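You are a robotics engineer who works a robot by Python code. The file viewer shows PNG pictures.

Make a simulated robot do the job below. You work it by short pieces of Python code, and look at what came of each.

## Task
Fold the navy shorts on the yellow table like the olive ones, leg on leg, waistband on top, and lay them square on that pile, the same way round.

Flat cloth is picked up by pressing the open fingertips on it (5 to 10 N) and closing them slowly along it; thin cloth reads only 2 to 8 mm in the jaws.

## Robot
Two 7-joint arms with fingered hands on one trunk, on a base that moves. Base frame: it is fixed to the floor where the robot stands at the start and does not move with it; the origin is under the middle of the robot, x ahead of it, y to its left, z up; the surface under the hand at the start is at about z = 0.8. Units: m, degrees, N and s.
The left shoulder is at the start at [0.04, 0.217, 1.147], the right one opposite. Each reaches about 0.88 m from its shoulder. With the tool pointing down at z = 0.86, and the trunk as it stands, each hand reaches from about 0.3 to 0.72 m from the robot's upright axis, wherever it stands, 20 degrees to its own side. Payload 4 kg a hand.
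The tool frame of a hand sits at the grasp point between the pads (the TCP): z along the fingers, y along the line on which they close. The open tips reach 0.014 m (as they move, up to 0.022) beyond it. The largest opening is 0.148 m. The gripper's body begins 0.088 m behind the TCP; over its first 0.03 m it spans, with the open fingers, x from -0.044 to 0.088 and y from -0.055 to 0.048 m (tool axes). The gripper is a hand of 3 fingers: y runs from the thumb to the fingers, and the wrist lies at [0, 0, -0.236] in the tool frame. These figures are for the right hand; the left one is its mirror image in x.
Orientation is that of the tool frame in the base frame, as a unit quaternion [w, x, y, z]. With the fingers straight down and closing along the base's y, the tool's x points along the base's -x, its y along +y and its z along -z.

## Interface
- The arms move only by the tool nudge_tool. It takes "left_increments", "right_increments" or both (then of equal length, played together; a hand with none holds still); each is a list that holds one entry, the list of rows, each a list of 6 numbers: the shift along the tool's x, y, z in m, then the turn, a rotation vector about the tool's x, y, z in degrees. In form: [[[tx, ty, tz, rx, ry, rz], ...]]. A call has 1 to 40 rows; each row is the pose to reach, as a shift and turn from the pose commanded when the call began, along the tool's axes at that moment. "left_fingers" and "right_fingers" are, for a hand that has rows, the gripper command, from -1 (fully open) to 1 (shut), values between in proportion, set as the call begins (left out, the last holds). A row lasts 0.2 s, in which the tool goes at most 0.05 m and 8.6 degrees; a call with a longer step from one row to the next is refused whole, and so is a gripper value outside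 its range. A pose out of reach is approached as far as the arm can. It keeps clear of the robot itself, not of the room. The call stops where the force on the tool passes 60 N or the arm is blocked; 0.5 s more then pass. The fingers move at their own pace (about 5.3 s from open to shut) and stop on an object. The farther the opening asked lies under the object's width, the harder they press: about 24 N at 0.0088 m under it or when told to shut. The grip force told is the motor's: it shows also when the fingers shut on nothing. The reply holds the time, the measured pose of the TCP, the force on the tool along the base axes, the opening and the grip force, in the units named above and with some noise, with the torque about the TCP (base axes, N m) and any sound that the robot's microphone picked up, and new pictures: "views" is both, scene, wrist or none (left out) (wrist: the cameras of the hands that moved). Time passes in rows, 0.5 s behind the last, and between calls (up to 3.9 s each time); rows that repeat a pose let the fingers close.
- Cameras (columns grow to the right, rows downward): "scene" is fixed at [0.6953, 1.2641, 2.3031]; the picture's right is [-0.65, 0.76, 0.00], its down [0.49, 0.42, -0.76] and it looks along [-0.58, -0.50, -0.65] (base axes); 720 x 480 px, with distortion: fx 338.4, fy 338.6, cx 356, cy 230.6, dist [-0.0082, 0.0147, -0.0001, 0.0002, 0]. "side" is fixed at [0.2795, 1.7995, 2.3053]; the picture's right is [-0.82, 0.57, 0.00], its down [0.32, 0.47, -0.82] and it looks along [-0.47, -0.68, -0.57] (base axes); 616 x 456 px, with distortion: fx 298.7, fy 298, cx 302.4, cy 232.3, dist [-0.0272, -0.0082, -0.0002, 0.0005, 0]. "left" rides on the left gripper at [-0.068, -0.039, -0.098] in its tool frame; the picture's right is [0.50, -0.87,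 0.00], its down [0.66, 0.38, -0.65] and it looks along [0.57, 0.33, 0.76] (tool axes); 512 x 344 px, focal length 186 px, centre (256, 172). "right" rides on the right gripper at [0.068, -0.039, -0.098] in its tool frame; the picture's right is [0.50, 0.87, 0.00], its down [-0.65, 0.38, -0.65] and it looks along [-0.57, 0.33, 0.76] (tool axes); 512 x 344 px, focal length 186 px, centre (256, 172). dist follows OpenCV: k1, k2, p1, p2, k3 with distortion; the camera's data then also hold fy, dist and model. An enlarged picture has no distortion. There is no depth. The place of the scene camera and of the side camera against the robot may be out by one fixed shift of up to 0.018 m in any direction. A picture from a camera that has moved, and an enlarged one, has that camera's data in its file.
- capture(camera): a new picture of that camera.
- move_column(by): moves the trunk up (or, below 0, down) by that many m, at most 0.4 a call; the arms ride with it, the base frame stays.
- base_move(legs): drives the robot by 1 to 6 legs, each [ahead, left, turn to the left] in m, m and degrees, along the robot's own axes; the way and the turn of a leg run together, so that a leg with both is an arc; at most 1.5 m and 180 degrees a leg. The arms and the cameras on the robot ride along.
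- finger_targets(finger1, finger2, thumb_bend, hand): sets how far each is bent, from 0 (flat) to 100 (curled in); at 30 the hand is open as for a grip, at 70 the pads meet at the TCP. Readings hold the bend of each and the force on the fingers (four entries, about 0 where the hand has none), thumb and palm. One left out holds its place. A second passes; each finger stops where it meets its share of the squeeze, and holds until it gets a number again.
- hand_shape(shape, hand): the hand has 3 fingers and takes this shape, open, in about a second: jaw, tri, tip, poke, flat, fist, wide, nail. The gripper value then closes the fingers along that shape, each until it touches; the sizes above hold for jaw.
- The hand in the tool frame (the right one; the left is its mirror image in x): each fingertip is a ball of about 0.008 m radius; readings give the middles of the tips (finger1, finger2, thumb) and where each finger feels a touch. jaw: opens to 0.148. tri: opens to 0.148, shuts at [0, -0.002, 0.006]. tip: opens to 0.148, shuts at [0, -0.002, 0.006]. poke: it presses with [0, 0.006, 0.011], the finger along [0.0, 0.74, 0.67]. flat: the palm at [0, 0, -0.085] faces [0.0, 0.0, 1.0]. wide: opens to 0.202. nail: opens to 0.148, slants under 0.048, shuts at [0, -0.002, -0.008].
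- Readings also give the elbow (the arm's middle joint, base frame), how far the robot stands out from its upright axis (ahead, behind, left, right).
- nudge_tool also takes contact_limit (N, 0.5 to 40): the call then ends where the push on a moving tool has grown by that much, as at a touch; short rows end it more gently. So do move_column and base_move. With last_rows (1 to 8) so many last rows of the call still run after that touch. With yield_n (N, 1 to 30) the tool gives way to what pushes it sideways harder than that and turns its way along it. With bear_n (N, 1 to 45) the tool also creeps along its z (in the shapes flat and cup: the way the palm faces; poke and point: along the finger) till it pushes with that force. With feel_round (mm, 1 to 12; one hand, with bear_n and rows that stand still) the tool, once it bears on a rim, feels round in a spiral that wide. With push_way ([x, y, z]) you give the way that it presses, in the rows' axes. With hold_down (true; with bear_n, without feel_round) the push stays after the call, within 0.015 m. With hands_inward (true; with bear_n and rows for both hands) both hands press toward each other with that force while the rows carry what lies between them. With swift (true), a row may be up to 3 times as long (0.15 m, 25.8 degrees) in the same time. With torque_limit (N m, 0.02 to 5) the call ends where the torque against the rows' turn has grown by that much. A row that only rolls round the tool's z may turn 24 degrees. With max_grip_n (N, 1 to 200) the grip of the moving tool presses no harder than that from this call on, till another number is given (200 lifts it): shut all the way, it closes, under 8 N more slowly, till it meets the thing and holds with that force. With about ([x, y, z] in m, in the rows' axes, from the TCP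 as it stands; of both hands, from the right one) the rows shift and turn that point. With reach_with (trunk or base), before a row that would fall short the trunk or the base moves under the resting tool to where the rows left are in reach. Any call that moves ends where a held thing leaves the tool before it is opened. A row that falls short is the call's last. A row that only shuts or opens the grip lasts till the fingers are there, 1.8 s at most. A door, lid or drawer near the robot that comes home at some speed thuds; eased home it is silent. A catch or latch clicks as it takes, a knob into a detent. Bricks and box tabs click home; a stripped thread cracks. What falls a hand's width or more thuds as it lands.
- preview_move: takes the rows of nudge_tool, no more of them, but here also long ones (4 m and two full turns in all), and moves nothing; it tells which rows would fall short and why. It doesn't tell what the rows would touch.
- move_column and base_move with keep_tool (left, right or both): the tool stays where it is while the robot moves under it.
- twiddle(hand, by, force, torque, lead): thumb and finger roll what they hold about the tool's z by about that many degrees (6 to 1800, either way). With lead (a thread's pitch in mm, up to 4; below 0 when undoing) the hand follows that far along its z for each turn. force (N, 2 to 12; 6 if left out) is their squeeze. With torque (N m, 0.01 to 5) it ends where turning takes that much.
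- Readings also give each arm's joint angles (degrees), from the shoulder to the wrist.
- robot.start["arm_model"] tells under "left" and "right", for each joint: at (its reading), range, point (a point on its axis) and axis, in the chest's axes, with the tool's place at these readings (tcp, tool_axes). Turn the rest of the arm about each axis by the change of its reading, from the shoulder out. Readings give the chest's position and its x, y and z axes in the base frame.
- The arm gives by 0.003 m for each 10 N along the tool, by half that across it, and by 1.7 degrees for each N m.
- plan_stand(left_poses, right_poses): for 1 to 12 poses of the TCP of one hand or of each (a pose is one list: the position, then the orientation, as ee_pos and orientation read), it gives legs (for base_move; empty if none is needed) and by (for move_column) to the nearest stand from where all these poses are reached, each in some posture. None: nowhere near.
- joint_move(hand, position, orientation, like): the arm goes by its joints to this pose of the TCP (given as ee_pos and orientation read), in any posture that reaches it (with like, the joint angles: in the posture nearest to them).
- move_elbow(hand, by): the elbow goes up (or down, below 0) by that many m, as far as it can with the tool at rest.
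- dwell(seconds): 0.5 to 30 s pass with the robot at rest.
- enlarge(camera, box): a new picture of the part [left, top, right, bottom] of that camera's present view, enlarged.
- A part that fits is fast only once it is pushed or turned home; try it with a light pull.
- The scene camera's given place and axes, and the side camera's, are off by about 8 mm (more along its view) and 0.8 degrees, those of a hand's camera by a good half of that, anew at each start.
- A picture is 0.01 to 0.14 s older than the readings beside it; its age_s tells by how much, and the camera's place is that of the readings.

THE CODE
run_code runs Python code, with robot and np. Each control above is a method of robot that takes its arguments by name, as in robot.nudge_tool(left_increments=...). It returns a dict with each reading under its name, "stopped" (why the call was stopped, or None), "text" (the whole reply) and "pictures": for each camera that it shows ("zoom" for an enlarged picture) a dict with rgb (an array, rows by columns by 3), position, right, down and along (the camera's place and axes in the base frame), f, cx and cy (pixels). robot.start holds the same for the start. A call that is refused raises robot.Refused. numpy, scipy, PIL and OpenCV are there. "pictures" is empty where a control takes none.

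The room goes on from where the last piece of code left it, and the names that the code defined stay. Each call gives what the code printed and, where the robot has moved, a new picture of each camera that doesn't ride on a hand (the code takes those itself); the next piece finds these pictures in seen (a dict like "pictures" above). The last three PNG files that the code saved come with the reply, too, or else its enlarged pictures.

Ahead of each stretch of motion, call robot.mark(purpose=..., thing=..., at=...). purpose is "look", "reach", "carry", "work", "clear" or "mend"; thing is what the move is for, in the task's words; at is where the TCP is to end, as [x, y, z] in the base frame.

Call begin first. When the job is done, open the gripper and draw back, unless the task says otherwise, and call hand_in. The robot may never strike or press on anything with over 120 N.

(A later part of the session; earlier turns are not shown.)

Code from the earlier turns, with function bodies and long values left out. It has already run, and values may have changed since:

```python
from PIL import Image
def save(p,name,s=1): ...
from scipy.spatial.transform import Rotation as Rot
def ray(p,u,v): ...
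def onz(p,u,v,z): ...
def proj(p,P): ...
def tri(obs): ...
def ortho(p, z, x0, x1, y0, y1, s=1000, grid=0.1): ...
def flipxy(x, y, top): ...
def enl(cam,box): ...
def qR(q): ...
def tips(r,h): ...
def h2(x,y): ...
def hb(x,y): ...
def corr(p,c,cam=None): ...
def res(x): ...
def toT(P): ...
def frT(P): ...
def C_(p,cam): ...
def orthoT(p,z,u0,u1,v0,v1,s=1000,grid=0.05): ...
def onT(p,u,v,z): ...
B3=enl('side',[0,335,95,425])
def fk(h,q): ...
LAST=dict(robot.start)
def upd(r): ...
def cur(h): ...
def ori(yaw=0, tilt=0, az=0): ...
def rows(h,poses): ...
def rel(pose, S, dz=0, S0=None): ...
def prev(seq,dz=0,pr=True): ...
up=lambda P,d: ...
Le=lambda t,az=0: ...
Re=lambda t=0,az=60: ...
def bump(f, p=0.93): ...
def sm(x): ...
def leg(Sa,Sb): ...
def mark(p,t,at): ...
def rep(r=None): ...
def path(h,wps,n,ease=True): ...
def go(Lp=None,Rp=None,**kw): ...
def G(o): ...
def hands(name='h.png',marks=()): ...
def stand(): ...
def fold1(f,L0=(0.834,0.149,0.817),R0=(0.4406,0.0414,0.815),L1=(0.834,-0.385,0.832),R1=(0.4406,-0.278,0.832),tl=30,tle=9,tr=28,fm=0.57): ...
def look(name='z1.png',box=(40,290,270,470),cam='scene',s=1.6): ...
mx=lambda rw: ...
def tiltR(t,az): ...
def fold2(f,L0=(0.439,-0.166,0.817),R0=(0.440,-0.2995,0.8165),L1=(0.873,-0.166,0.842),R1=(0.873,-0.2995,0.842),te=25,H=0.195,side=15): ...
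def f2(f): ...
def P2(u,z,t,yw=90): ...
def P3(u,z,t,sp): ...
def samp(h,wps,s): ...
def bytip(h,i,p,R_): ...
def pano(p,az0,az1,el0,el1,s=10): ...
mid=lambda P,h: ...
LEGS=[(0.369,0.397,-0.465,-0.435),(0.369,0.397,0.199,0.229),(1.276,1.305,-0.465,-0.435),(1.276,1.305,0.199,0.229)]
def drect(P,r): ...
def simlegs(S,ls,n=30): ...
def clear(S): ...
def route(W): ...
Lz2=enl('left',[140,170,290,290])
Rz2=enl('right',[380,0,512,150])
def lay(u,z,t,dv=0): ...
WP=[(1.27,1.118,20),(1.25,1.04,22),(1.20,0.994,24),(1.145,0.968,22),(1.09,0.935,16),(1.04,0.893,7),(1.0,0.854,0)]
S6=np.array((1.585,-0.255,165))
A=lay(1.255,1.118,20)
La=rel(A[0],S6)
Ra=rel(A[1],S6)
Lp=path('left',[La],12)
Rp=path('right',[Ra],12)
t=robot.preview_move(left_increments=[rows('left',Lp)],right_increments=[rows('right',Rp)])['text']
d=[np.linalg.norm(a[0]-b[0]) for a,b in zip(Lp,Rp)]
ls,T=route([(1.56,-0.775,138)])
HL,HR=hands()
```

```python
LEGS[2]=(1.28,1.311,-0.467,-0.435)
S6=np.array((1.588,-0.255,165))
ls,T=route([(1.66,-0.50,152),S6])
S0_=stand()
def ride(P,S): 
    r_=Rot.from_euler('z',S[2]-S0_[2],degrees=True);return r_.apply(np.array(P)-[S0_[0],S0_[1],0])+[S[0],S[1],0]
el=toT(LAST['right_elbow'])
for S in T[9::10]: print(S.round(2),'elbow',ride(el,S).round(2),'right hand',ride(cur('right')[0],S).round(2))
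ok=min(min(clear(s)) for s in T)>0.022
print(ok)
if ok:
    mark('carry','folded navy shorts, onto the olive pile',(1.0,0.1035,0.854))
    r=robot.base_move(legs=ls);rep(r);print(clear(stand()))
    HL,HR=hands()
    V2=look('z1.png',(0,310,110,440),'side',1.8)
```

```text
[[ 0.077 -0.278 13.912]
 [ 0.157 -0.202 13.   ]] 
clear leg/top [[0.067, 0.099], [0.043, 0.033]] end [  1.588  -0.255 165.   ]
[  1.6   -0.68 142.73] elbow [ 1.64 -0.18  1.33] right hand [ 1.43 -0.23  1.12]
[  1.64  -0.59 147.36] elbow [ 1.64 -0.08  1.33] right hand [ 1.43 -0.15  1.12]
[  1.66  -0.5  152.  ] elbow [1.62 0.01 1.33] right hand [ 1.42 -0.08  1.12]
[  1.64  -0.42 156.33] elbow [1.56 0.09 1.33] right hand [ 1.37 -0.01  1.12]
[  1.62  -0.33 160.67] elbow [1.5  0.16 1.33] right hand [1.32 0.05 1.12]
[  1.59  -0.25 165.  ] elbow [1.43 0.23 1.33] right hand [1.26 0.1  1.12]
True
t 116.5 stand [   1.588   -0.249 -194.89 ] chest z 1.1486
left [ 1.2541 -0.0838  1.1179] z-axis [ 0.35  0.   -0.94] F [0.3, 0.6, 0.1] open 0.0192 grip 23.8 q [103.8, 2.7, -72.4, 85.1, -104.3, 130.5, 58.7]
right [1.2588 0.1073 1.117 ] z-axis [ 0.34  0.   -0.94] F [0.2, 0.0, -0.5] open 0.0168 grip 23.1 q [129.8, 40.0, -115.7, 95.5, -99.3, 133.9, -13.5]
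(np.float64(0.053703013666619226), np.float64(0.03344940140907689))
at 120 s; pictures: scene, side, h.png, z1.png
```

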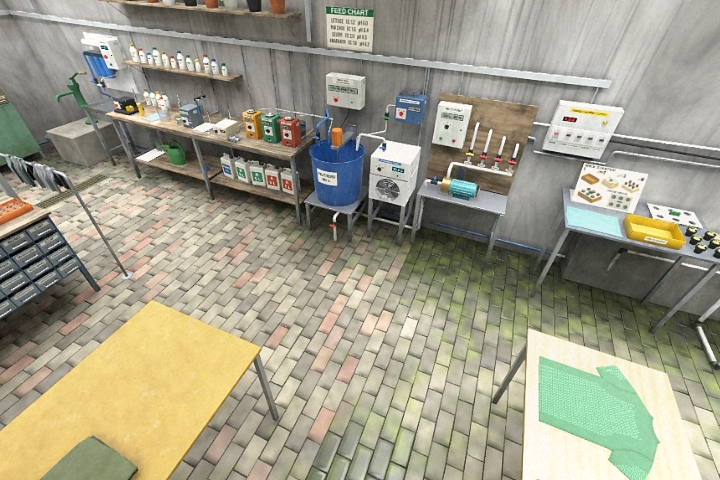

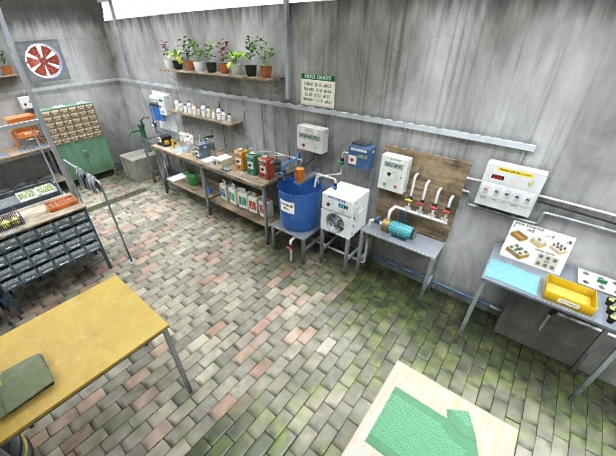

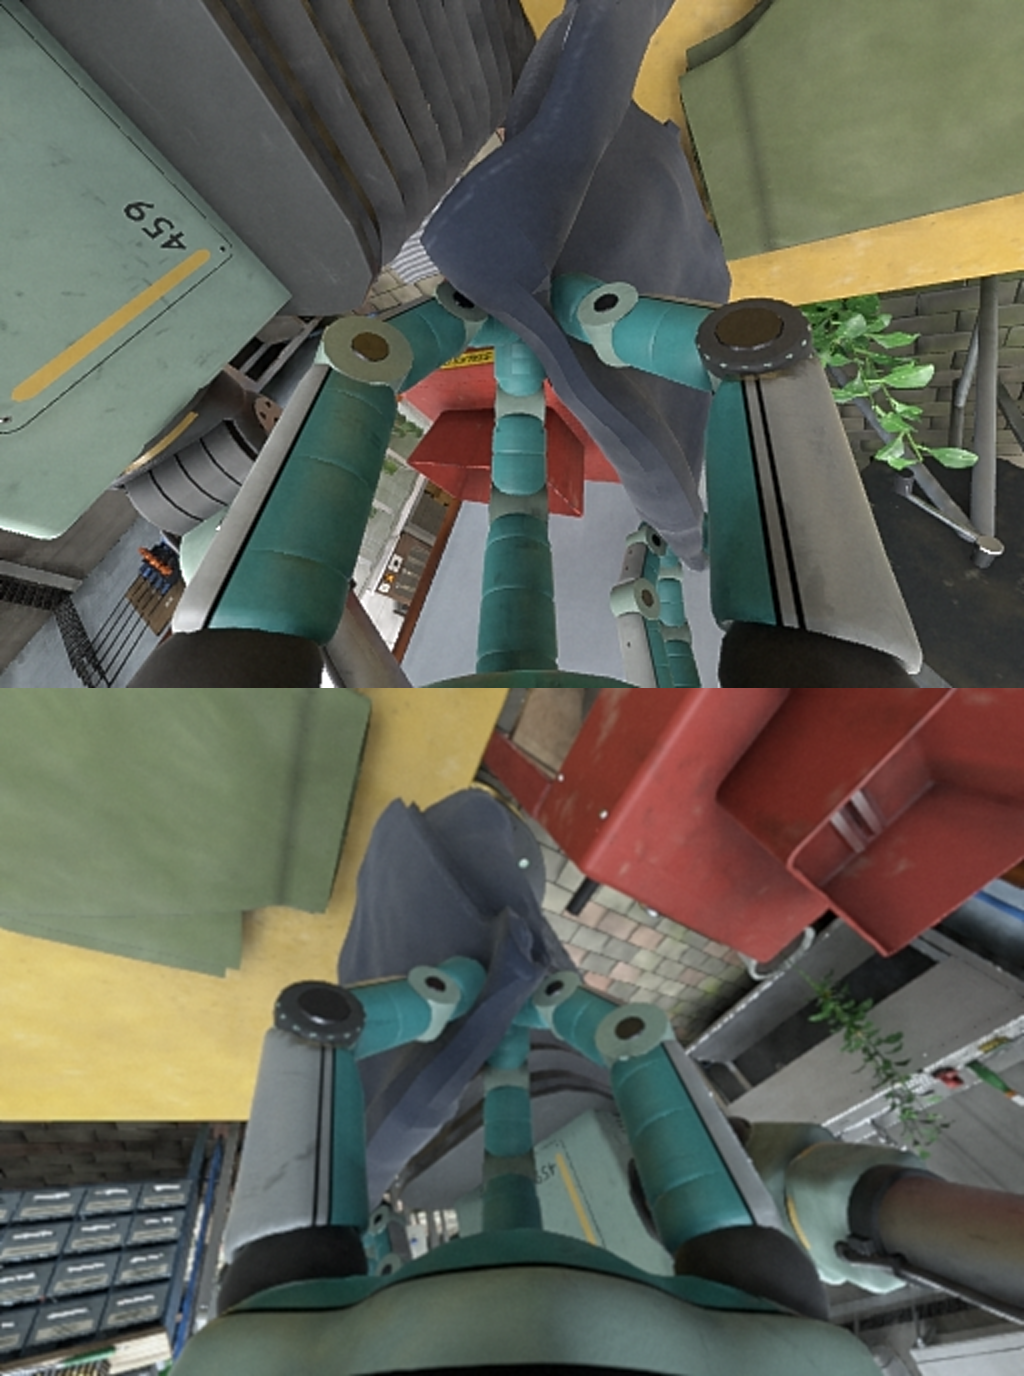

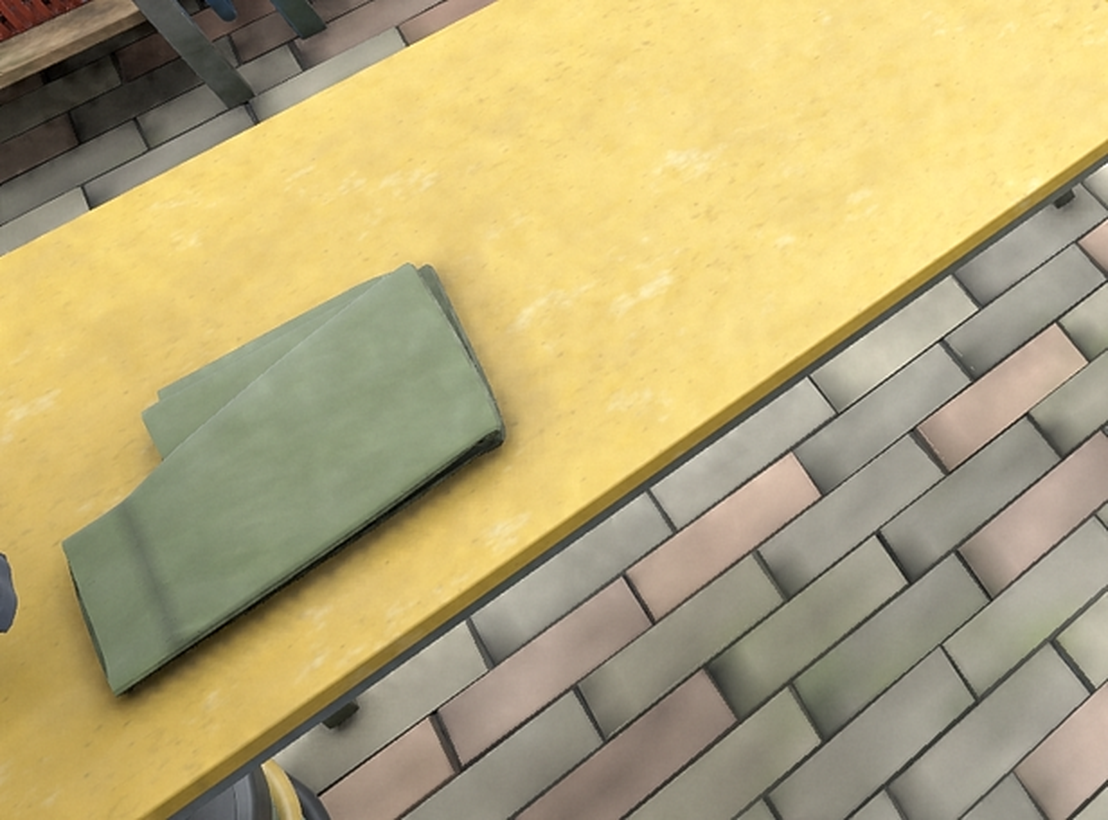

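```python
X,e=tri([(HL,*h2(681,77)),(HR,*hb(326,912))]);print('pile waist right corner',toT(X).round(4),e)
X,e=tri([(HL,*h2(750,38)),(HR,*hb(268,908))]);print('pile waist kink',toT(X).round(4),e)
X,e=tri([(HL,*h2(670,121)),(HR,*hb(401,798))]);print('hanging hem inner corner',toT(X).round(4),e)
Image.fromarray(np.hstack([orthoT(HL,0.825,0.9,1.35,-0.22,0.25,s=1700),orthoT(HR,0.825,0.9,1.35,-0.22,0.25,s=1700)])).save('o.png')
for h in('left','right'):print(h,cur(h)[1].apply([0,1,0]).round(3),LAST[h+'_elbow'])
S6=stand()
WP=[(1.25,1.04,22),(1.20,0.994,24),(1.145,0.968,22),(1.09,0.935,15),(1.04,0.893,5),(1.0,0.854,-2)]
prev([(S6,*lay(*w)) for w in WP]+[(S6,*lay(0.96,0.856,-14))])
```

```text
pile waist right corner [ 1.2213 -0.0514  0.8183] [0.006, 0.006]
pile waist kink [ 1.1737 -0.0566  0.831 ] [0.0053, 0.0053]
hanging hem inner corner [1.2744 0.0349 0.6529] [0.0212, 0.0212]
left [ 0.938 -0.02   0.346] [1.206, 0.012, 1.246]
right [ 0.942 -0.018  0.336] [1.295, 0.652, 1.33]
every row is in reach
at 121 s; pictures: scene, side, o.png
```

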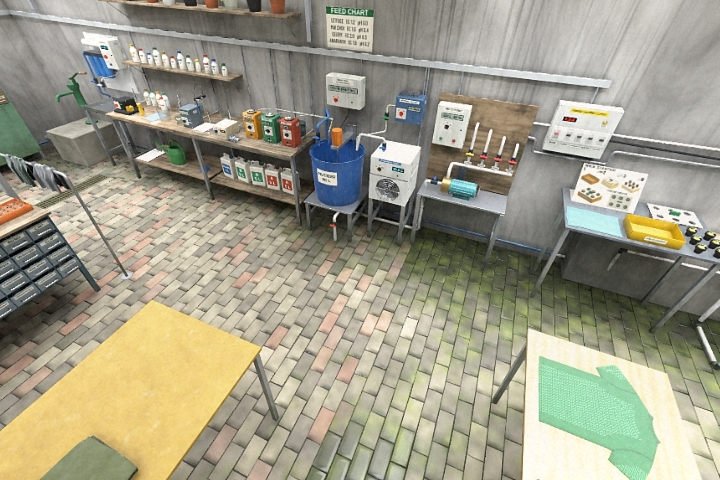

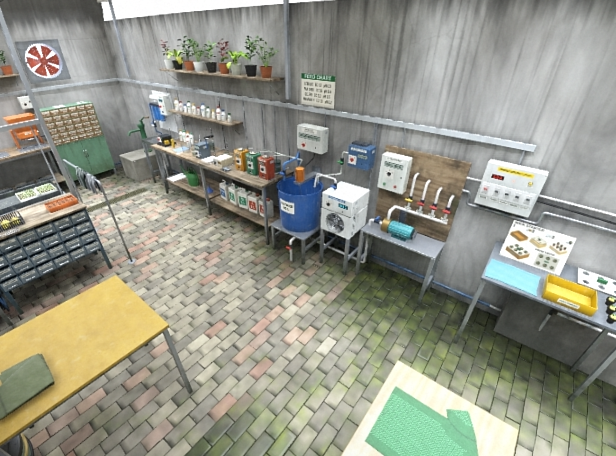

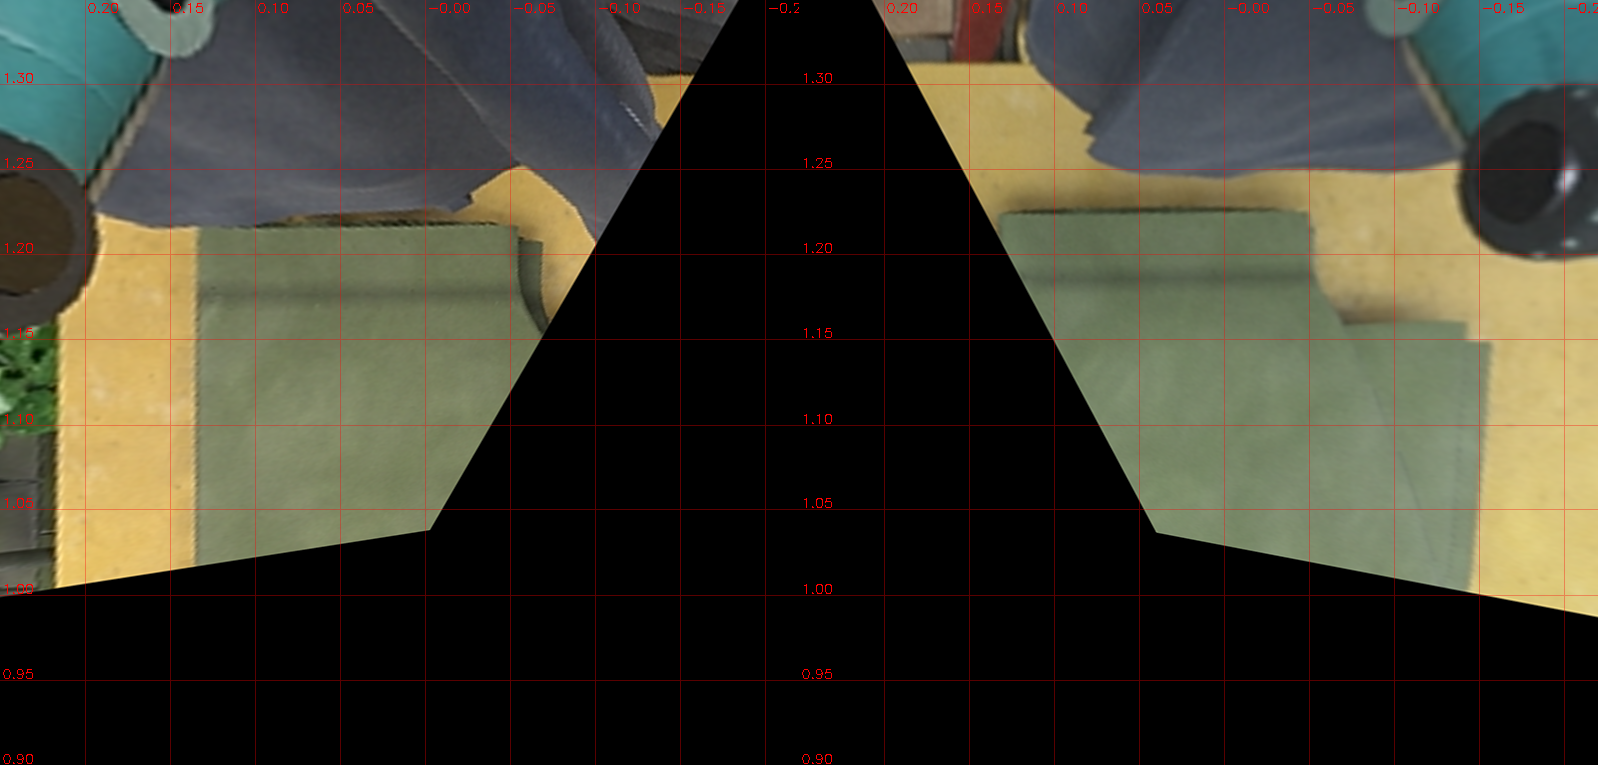

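```python
WP=[(1.253,1.045,22),(1.212,0.994,24),(1.15,0.968,22),(1.115,0.950,18)]
w=[lay(*a) for a in WP]
Lp=path('left',[a for a,b in w],16);Rp=path('right',[b for a,b in w],16)
t=robot.preview_move(left_increments=[rows('left',Lp)],right_increments=[rows('right',Rp)])['text'];print(t)
mark('carry','folded navy shorts, onto the olive pile',(1.003,0.1035,0.855))
if 'every row' in t: r=go(Lp,Rp)
print(toT(LAST['right_elbow']))
HL,HR=hands()
V2=look('z1.png',(0,325,90,425),'side',2)
```

```text
every row is in reach
left fingertips at the last pose, as now bent (base frame): [[1.091, 0.245, 0.947], [1.088, 0.255, 0.947], [1.071, 0.244, 0.941]]
right fingertips at the last pose, as now bent (base frame): [[1.036, 0.435, 0.946], [1.038, 0.426, 0.946], [1.018, 0.428, 0.94]]
t 125.0 stand [   1.586   -0.248 -194.896] chest z 1.1486
left [ 1.1122 -0.0876  0.9494] z-axis [ 0.31 -0.   -0.95] F [0.9, 1.2, -0.6] open 0.0192 grip 23.8 q [92.5, 4.3, -88.9, 65.7, -110.9, 118.4, 36.2]
right [1.1168 0.1037 0.9492] z-axis [ 0.31 -0.   -0.95] F [0.3, -0.2, 0.8] open 0.0168 grip 24.1 q [104.8, 25.0, -115.2, 67.4, -102.2, 116.2, -15.3]
[1.31452309 0.18034981 1.224     ]
at 126 s; pictures: scene, side, h.png, z1.png
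```

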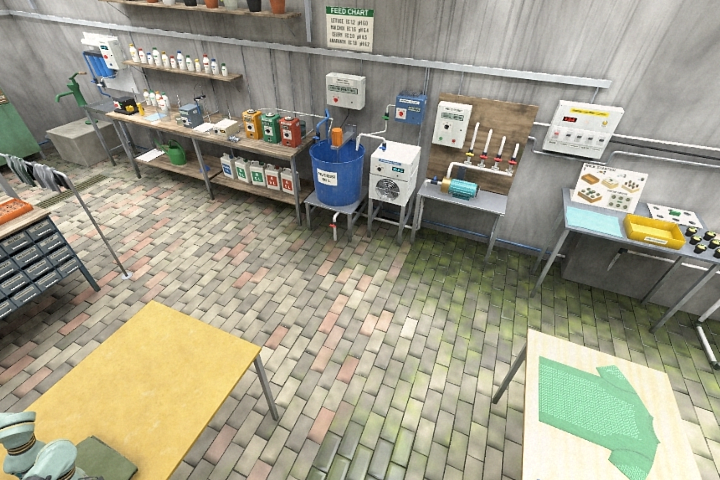

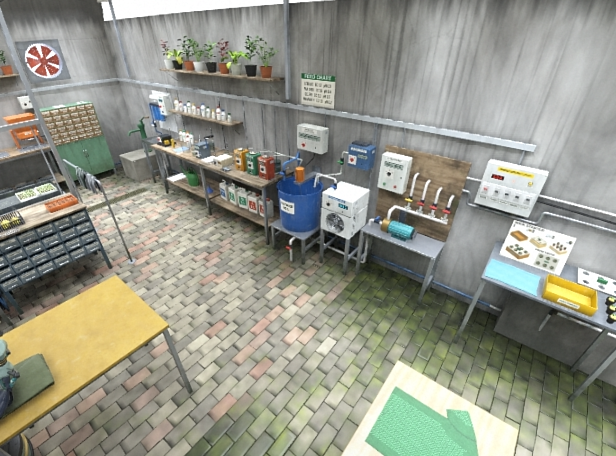

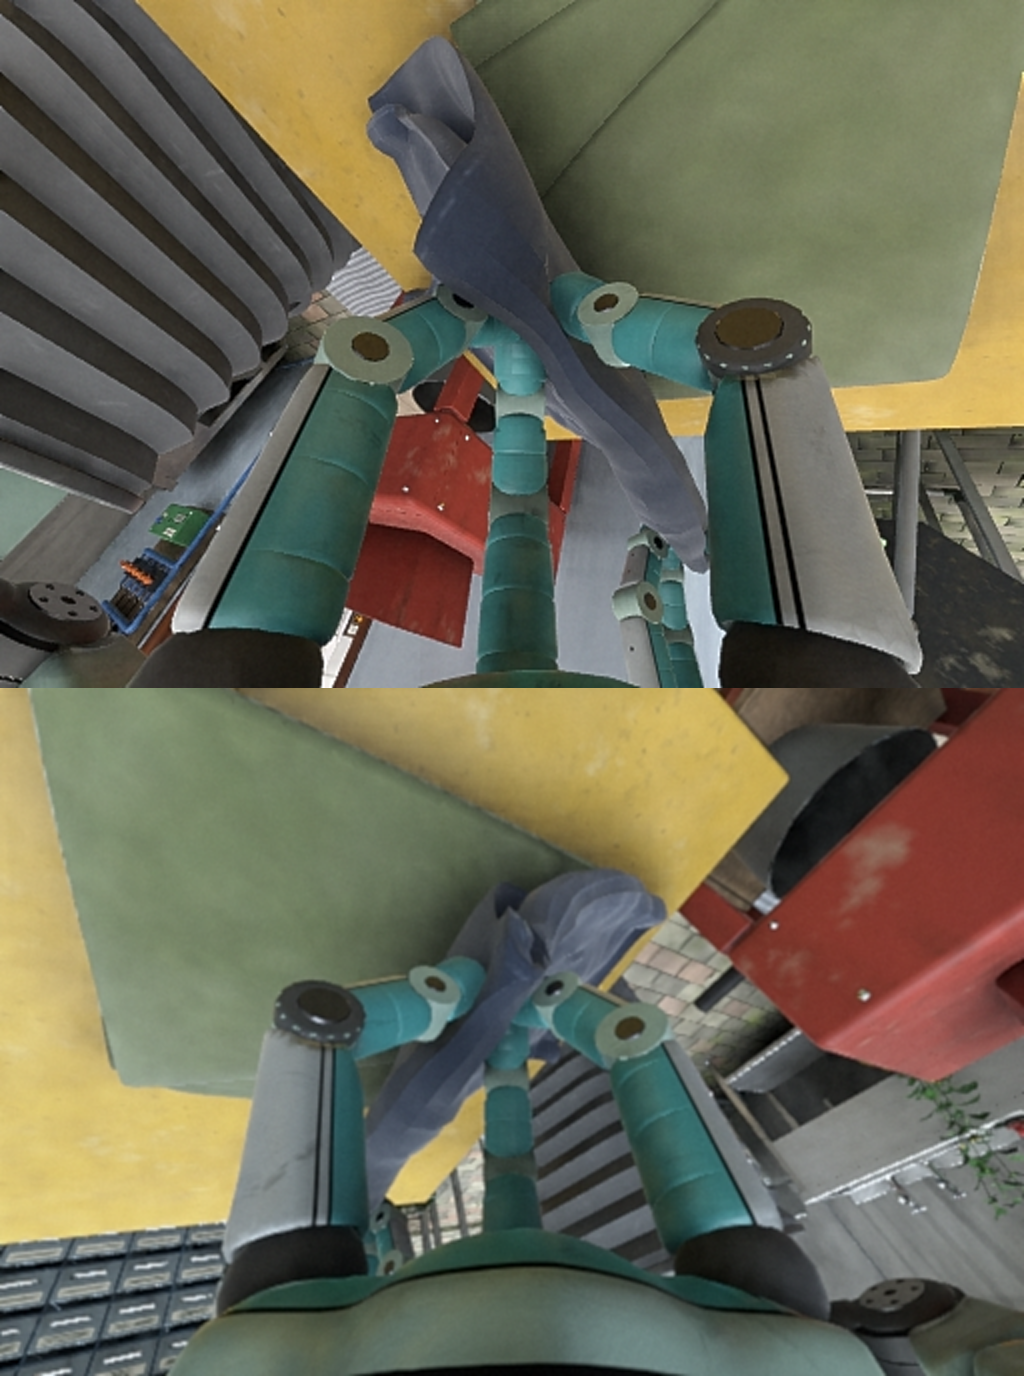

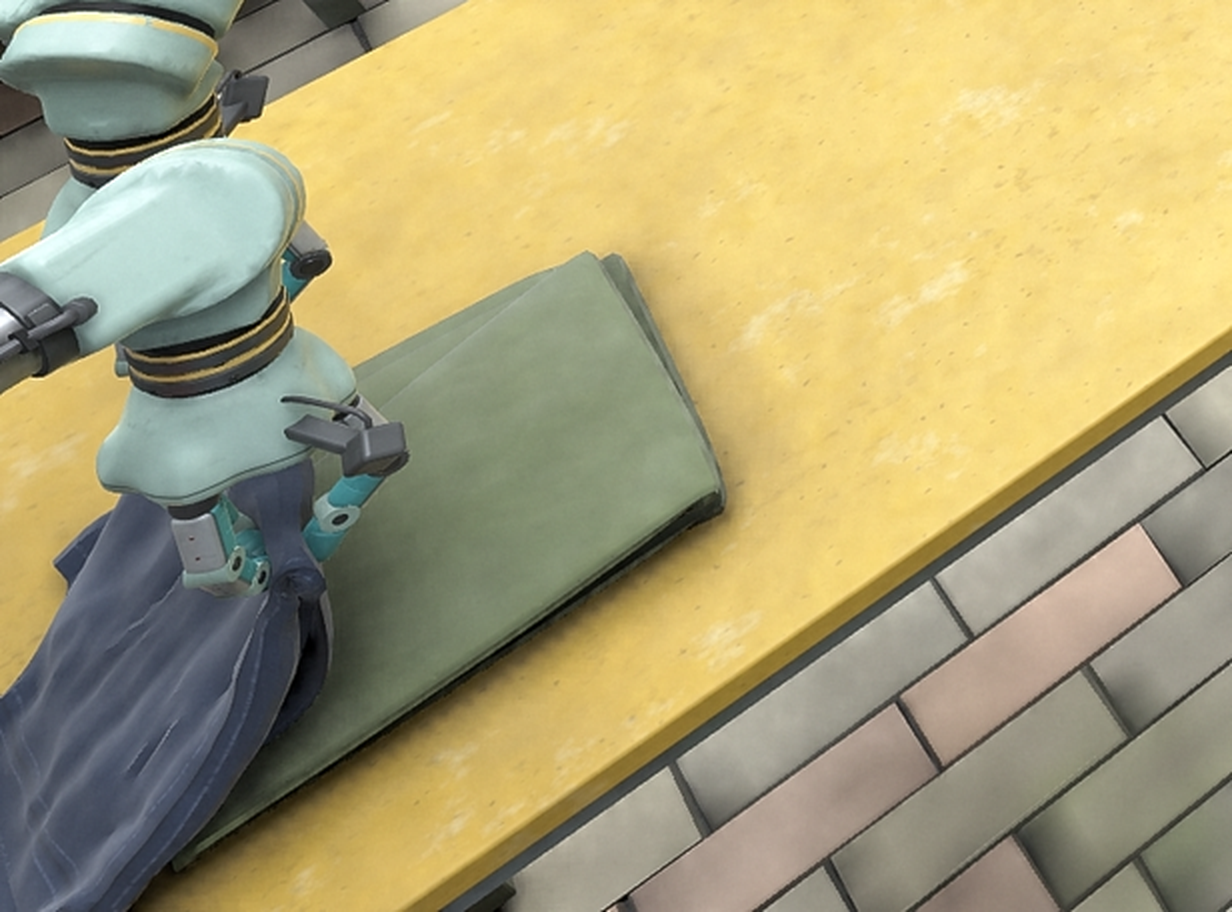

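```python
WP=[(1.075,0.922,12),(1.035,0.888,5),(1.003,0.857,-2)]
w=[lay(*a) for a in WP]
Lp=path('left',[a for a,b in w],12);Rp=path('right',[b for a,b in w],12)
t=robot.preview_move(left_increments=[rows('left',Lp)],right_increments=[rows('right',Rp)])['text'];print(t)
if 'every row' in t: r=go(Lp,Rp)
HL,HR=hands()
V2=look('z1.png',(0,325,90,425),'side',2)
Image.fromarray(np.hstack([orthoT(HL,0.83,0.9,1.3,-0.22,0.22,s=1700),orthoT(HR,0.83,0.9,1.3,-0.22,0.22,s=1700)])).save('o.png')
```

```text
every row is in reach
left fingertips at the last pose, as now bent (base frame): [[0.984, 0.211, 0.855], [0.981, 0.221, 0.855], [0.963, 0.209, 0.855]]
right fingertips at the last pose, as now bent (base frame): [[0.929, 0.401, 0.853], [0.931, 0.393, 0.853], [0.91, 0.394, 0.854]]
t 129.4 stand [   1.587   -0.249 -194.896] chest z 1.1486
left [ 1.0016 -0.0879  0.8581] z-axis [-0.04 -0.   -1.  ] F [1.3, 1.7, 0.5] open 0.0189 grip 24.1 q [85.7, 1.5, -92.3, 54.8, -126.0, 101.9, 35.5]
right [1.0059 0.1039 0.8582] z-axis [-0.03 -0.   -1.  ] F [1.6, -0.3, 1.2] open 0.0164 grip 23.8 q [91.5, 20.0, -106.4, 53.5, -106.9, 90.6, -8.3]
at 130 s; pictures: scene, side, h.png, z1.png, o.png
```

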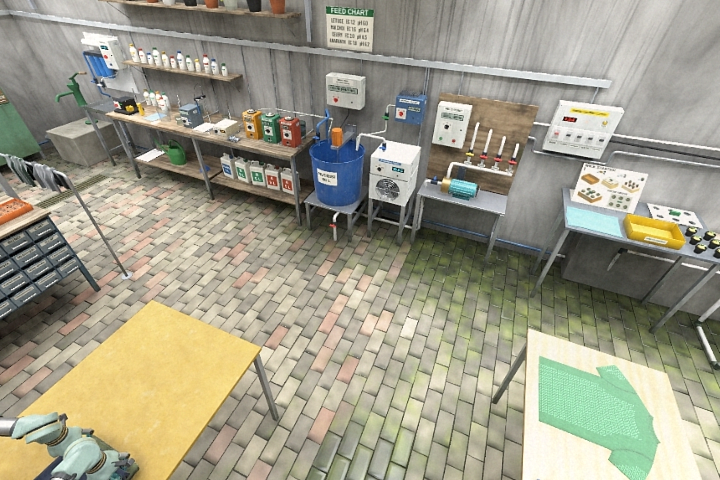

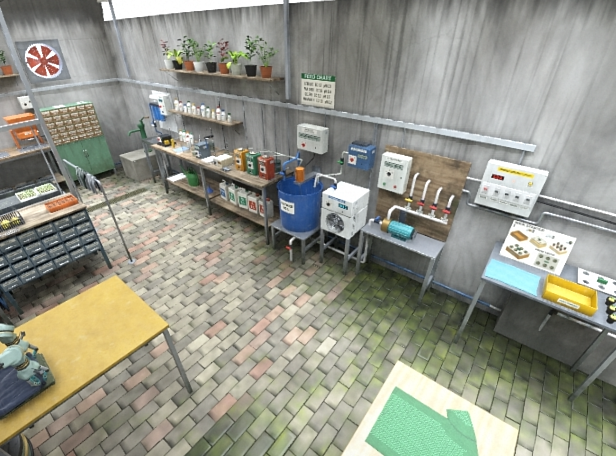

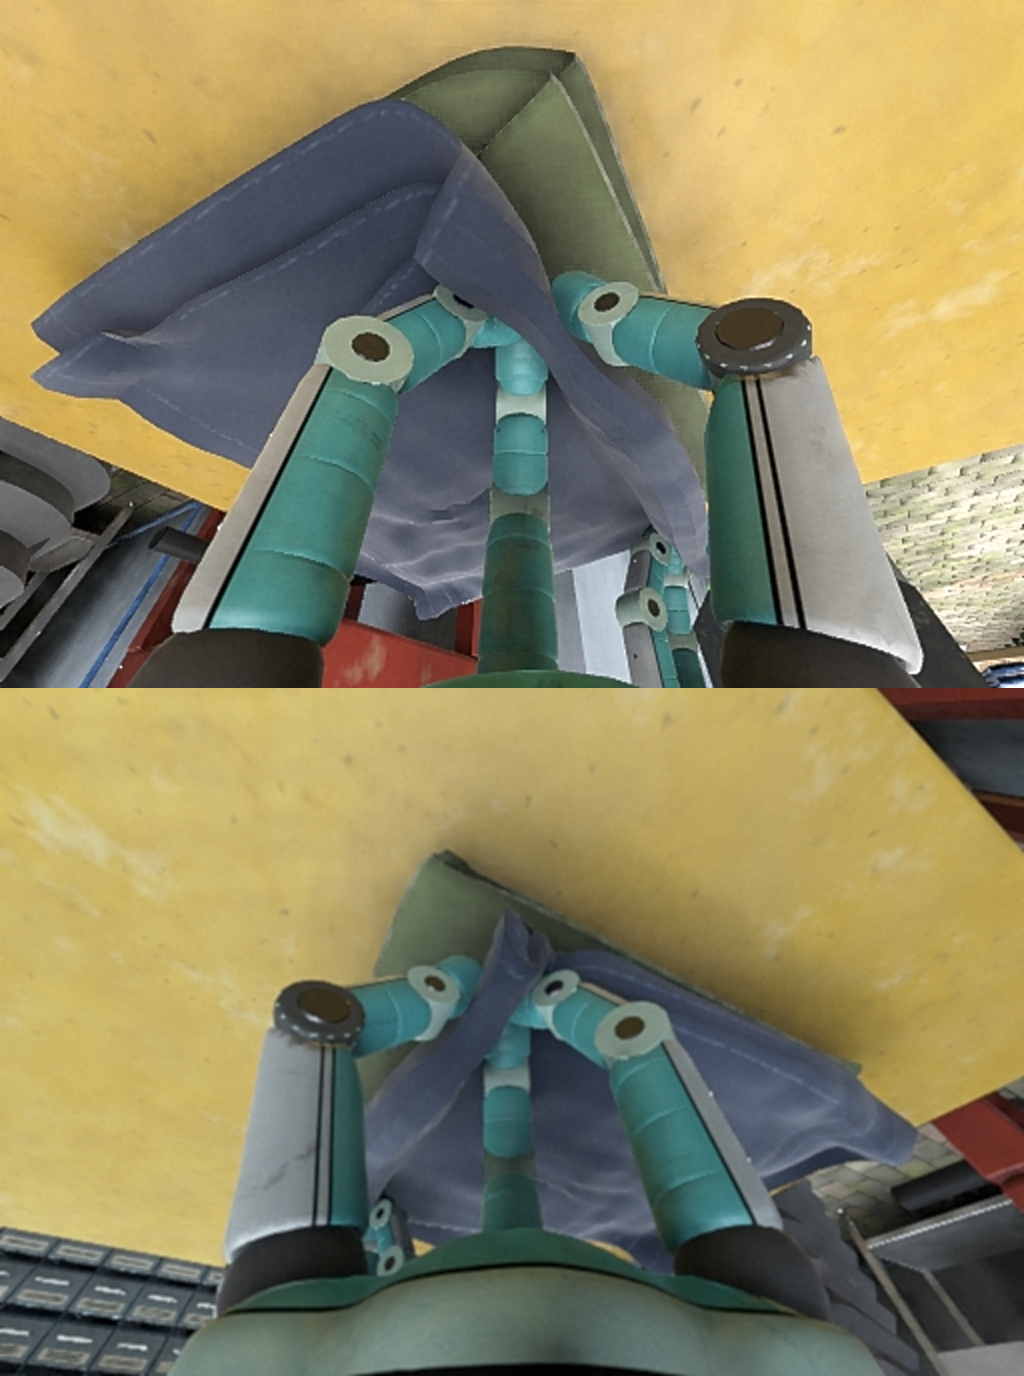

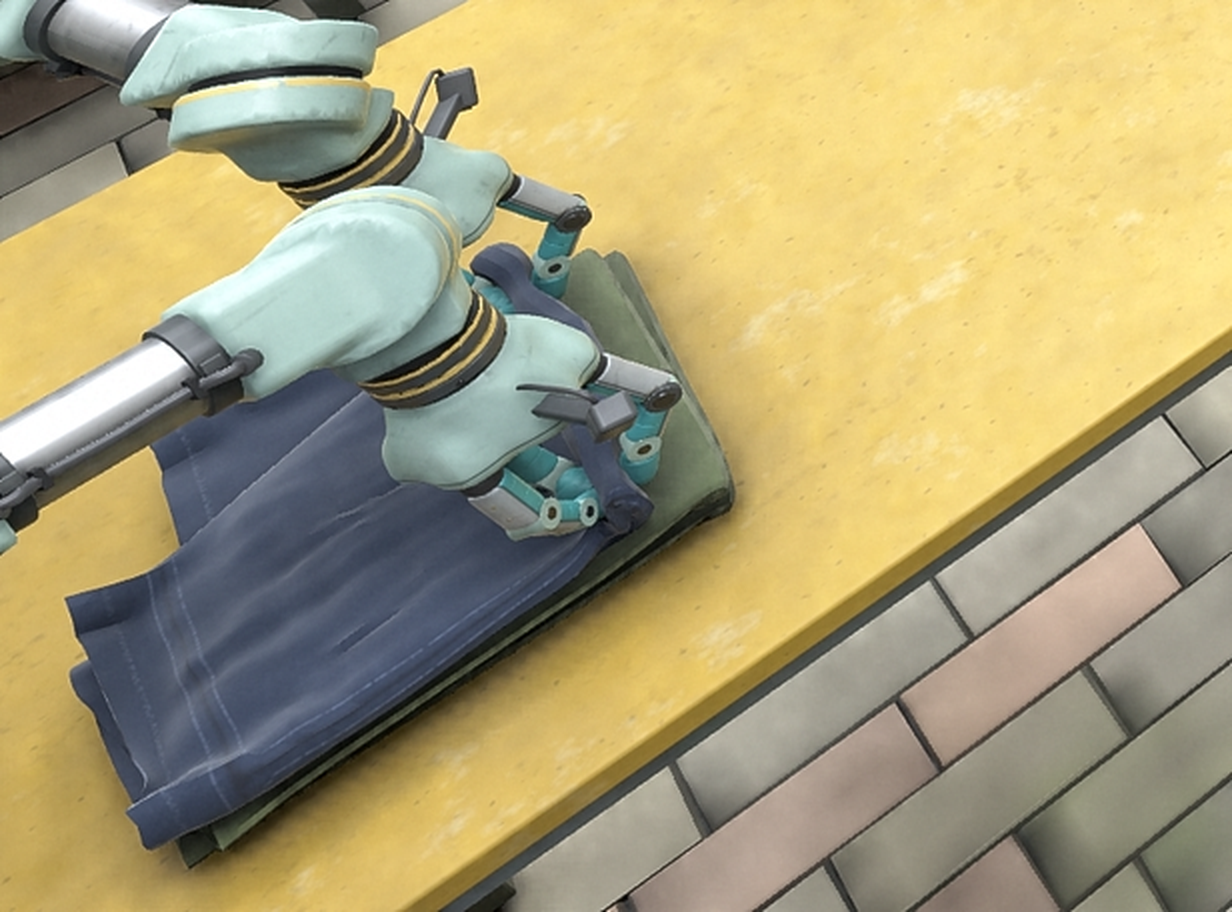

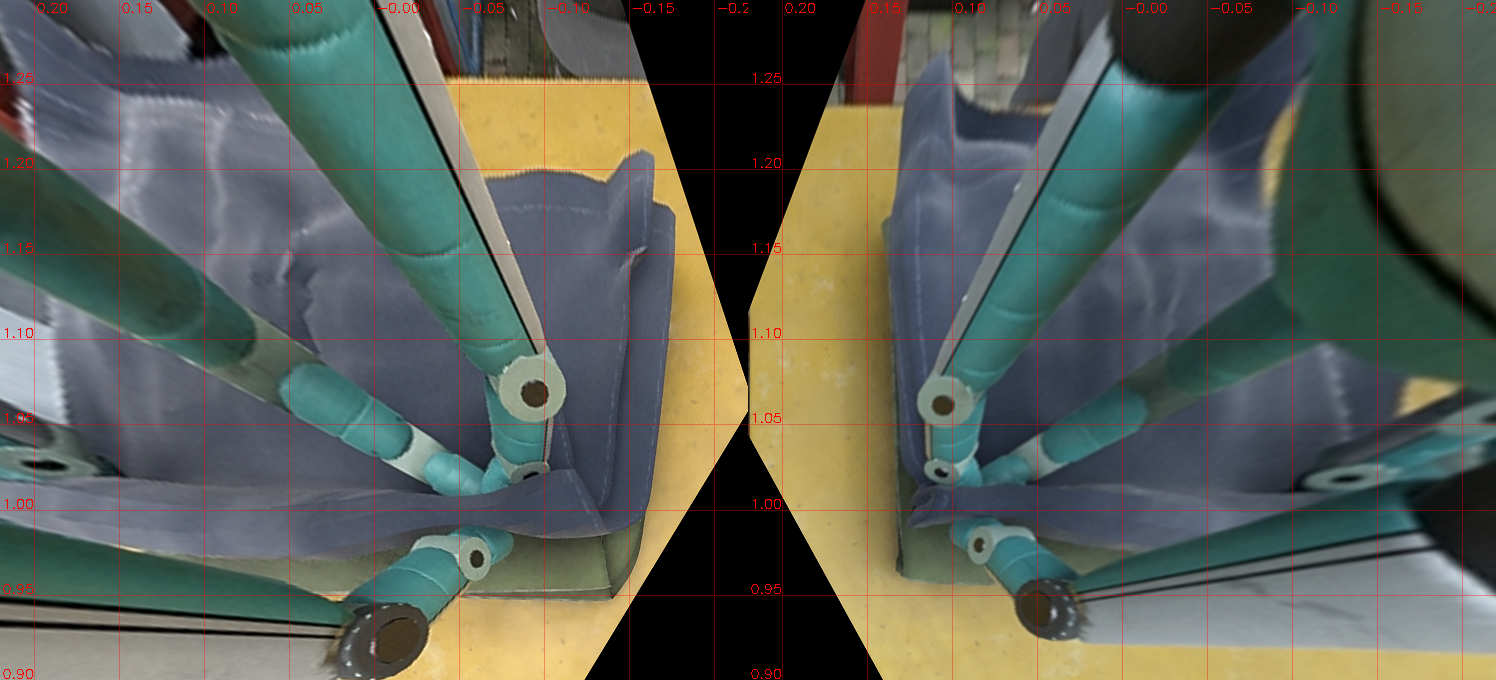

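```python
a=orthoT(C_(B3,'side'),0.823,0.9,1.3,-0.25,0.22,s=1700);b=orthoT(V2,0.823,0.9,1.3,-0.25,0.22,s=1700)
Image.fromarray(np.hstack([a,b])).save('o.png')
Vn=look('z1.png',(0,375,60,420),'side',2)
```

```text
at 130 s; pictures: o.png, z1.png
```

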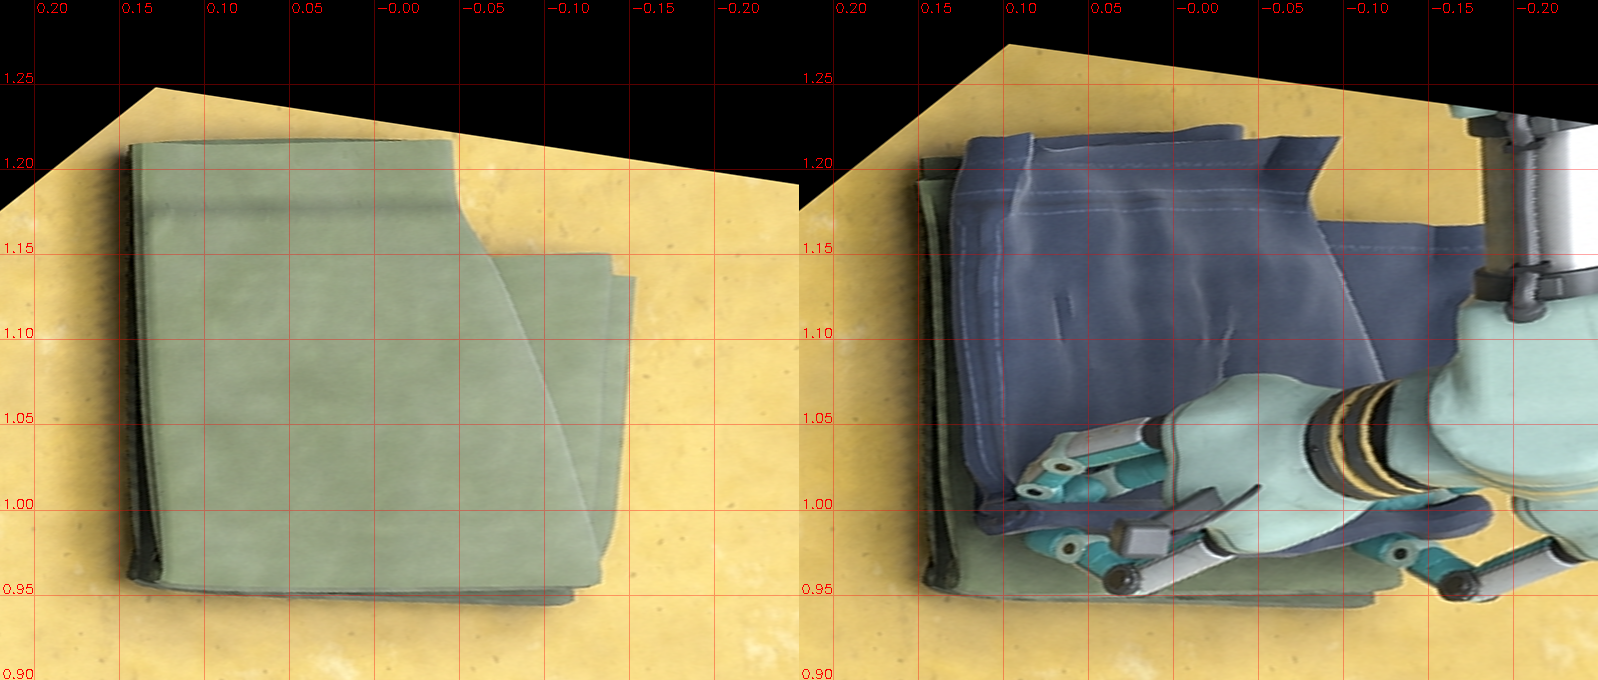

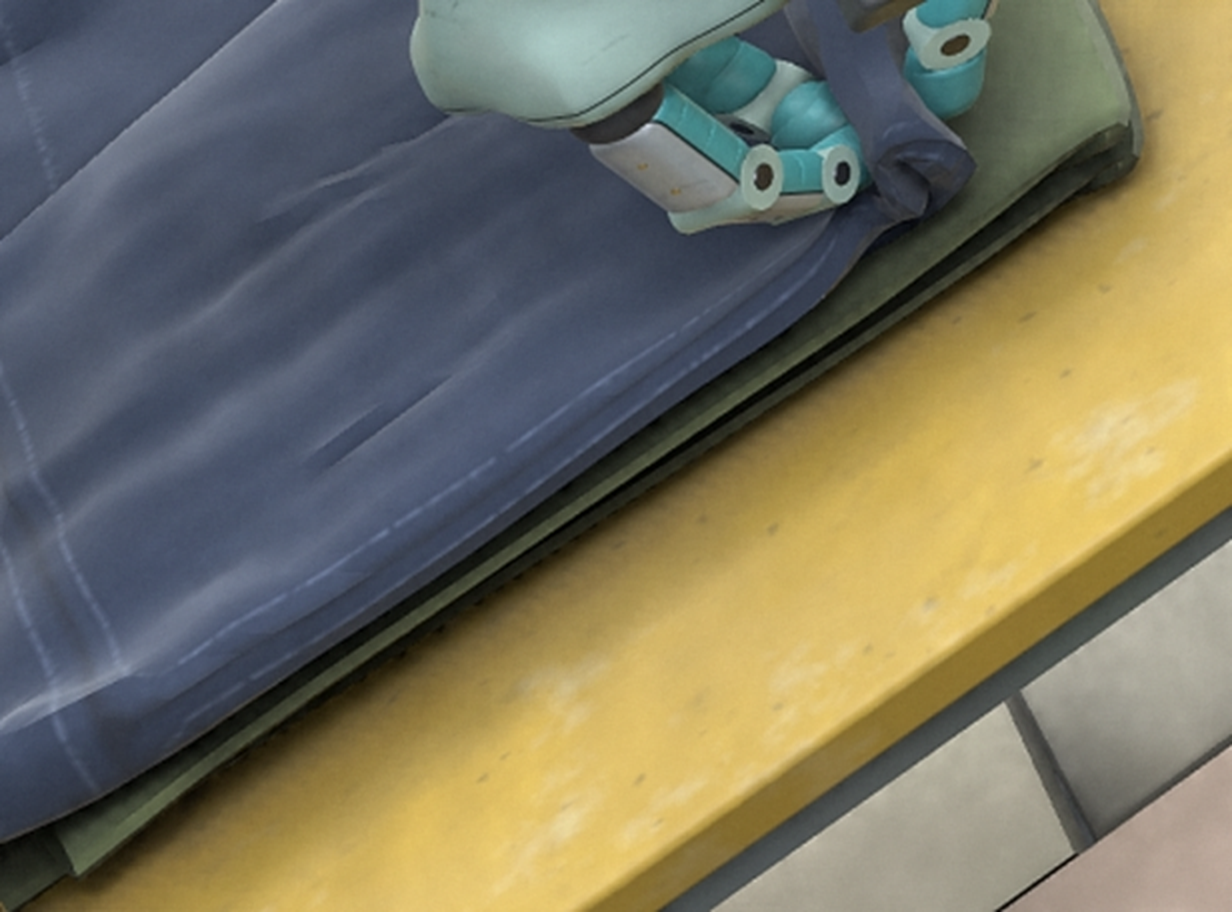

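```python
za=enl('right',[310,120,480,250]);zb=enl('left',[0,20,200,220])
Image.fromarray(np.vstack([za['rgb'],zb['rgb']]).astype(np.uint8)).resize((1024,1376),Image.LANCZOS).save('h.png')
Vm=look('z1.png',(0,392,30,422),'side',2)
Vs=look('z2.png',(20,430,150,480),'scene',2)
```

```text
at 130 s; pictures: h.png, z1.png, z2.png
```

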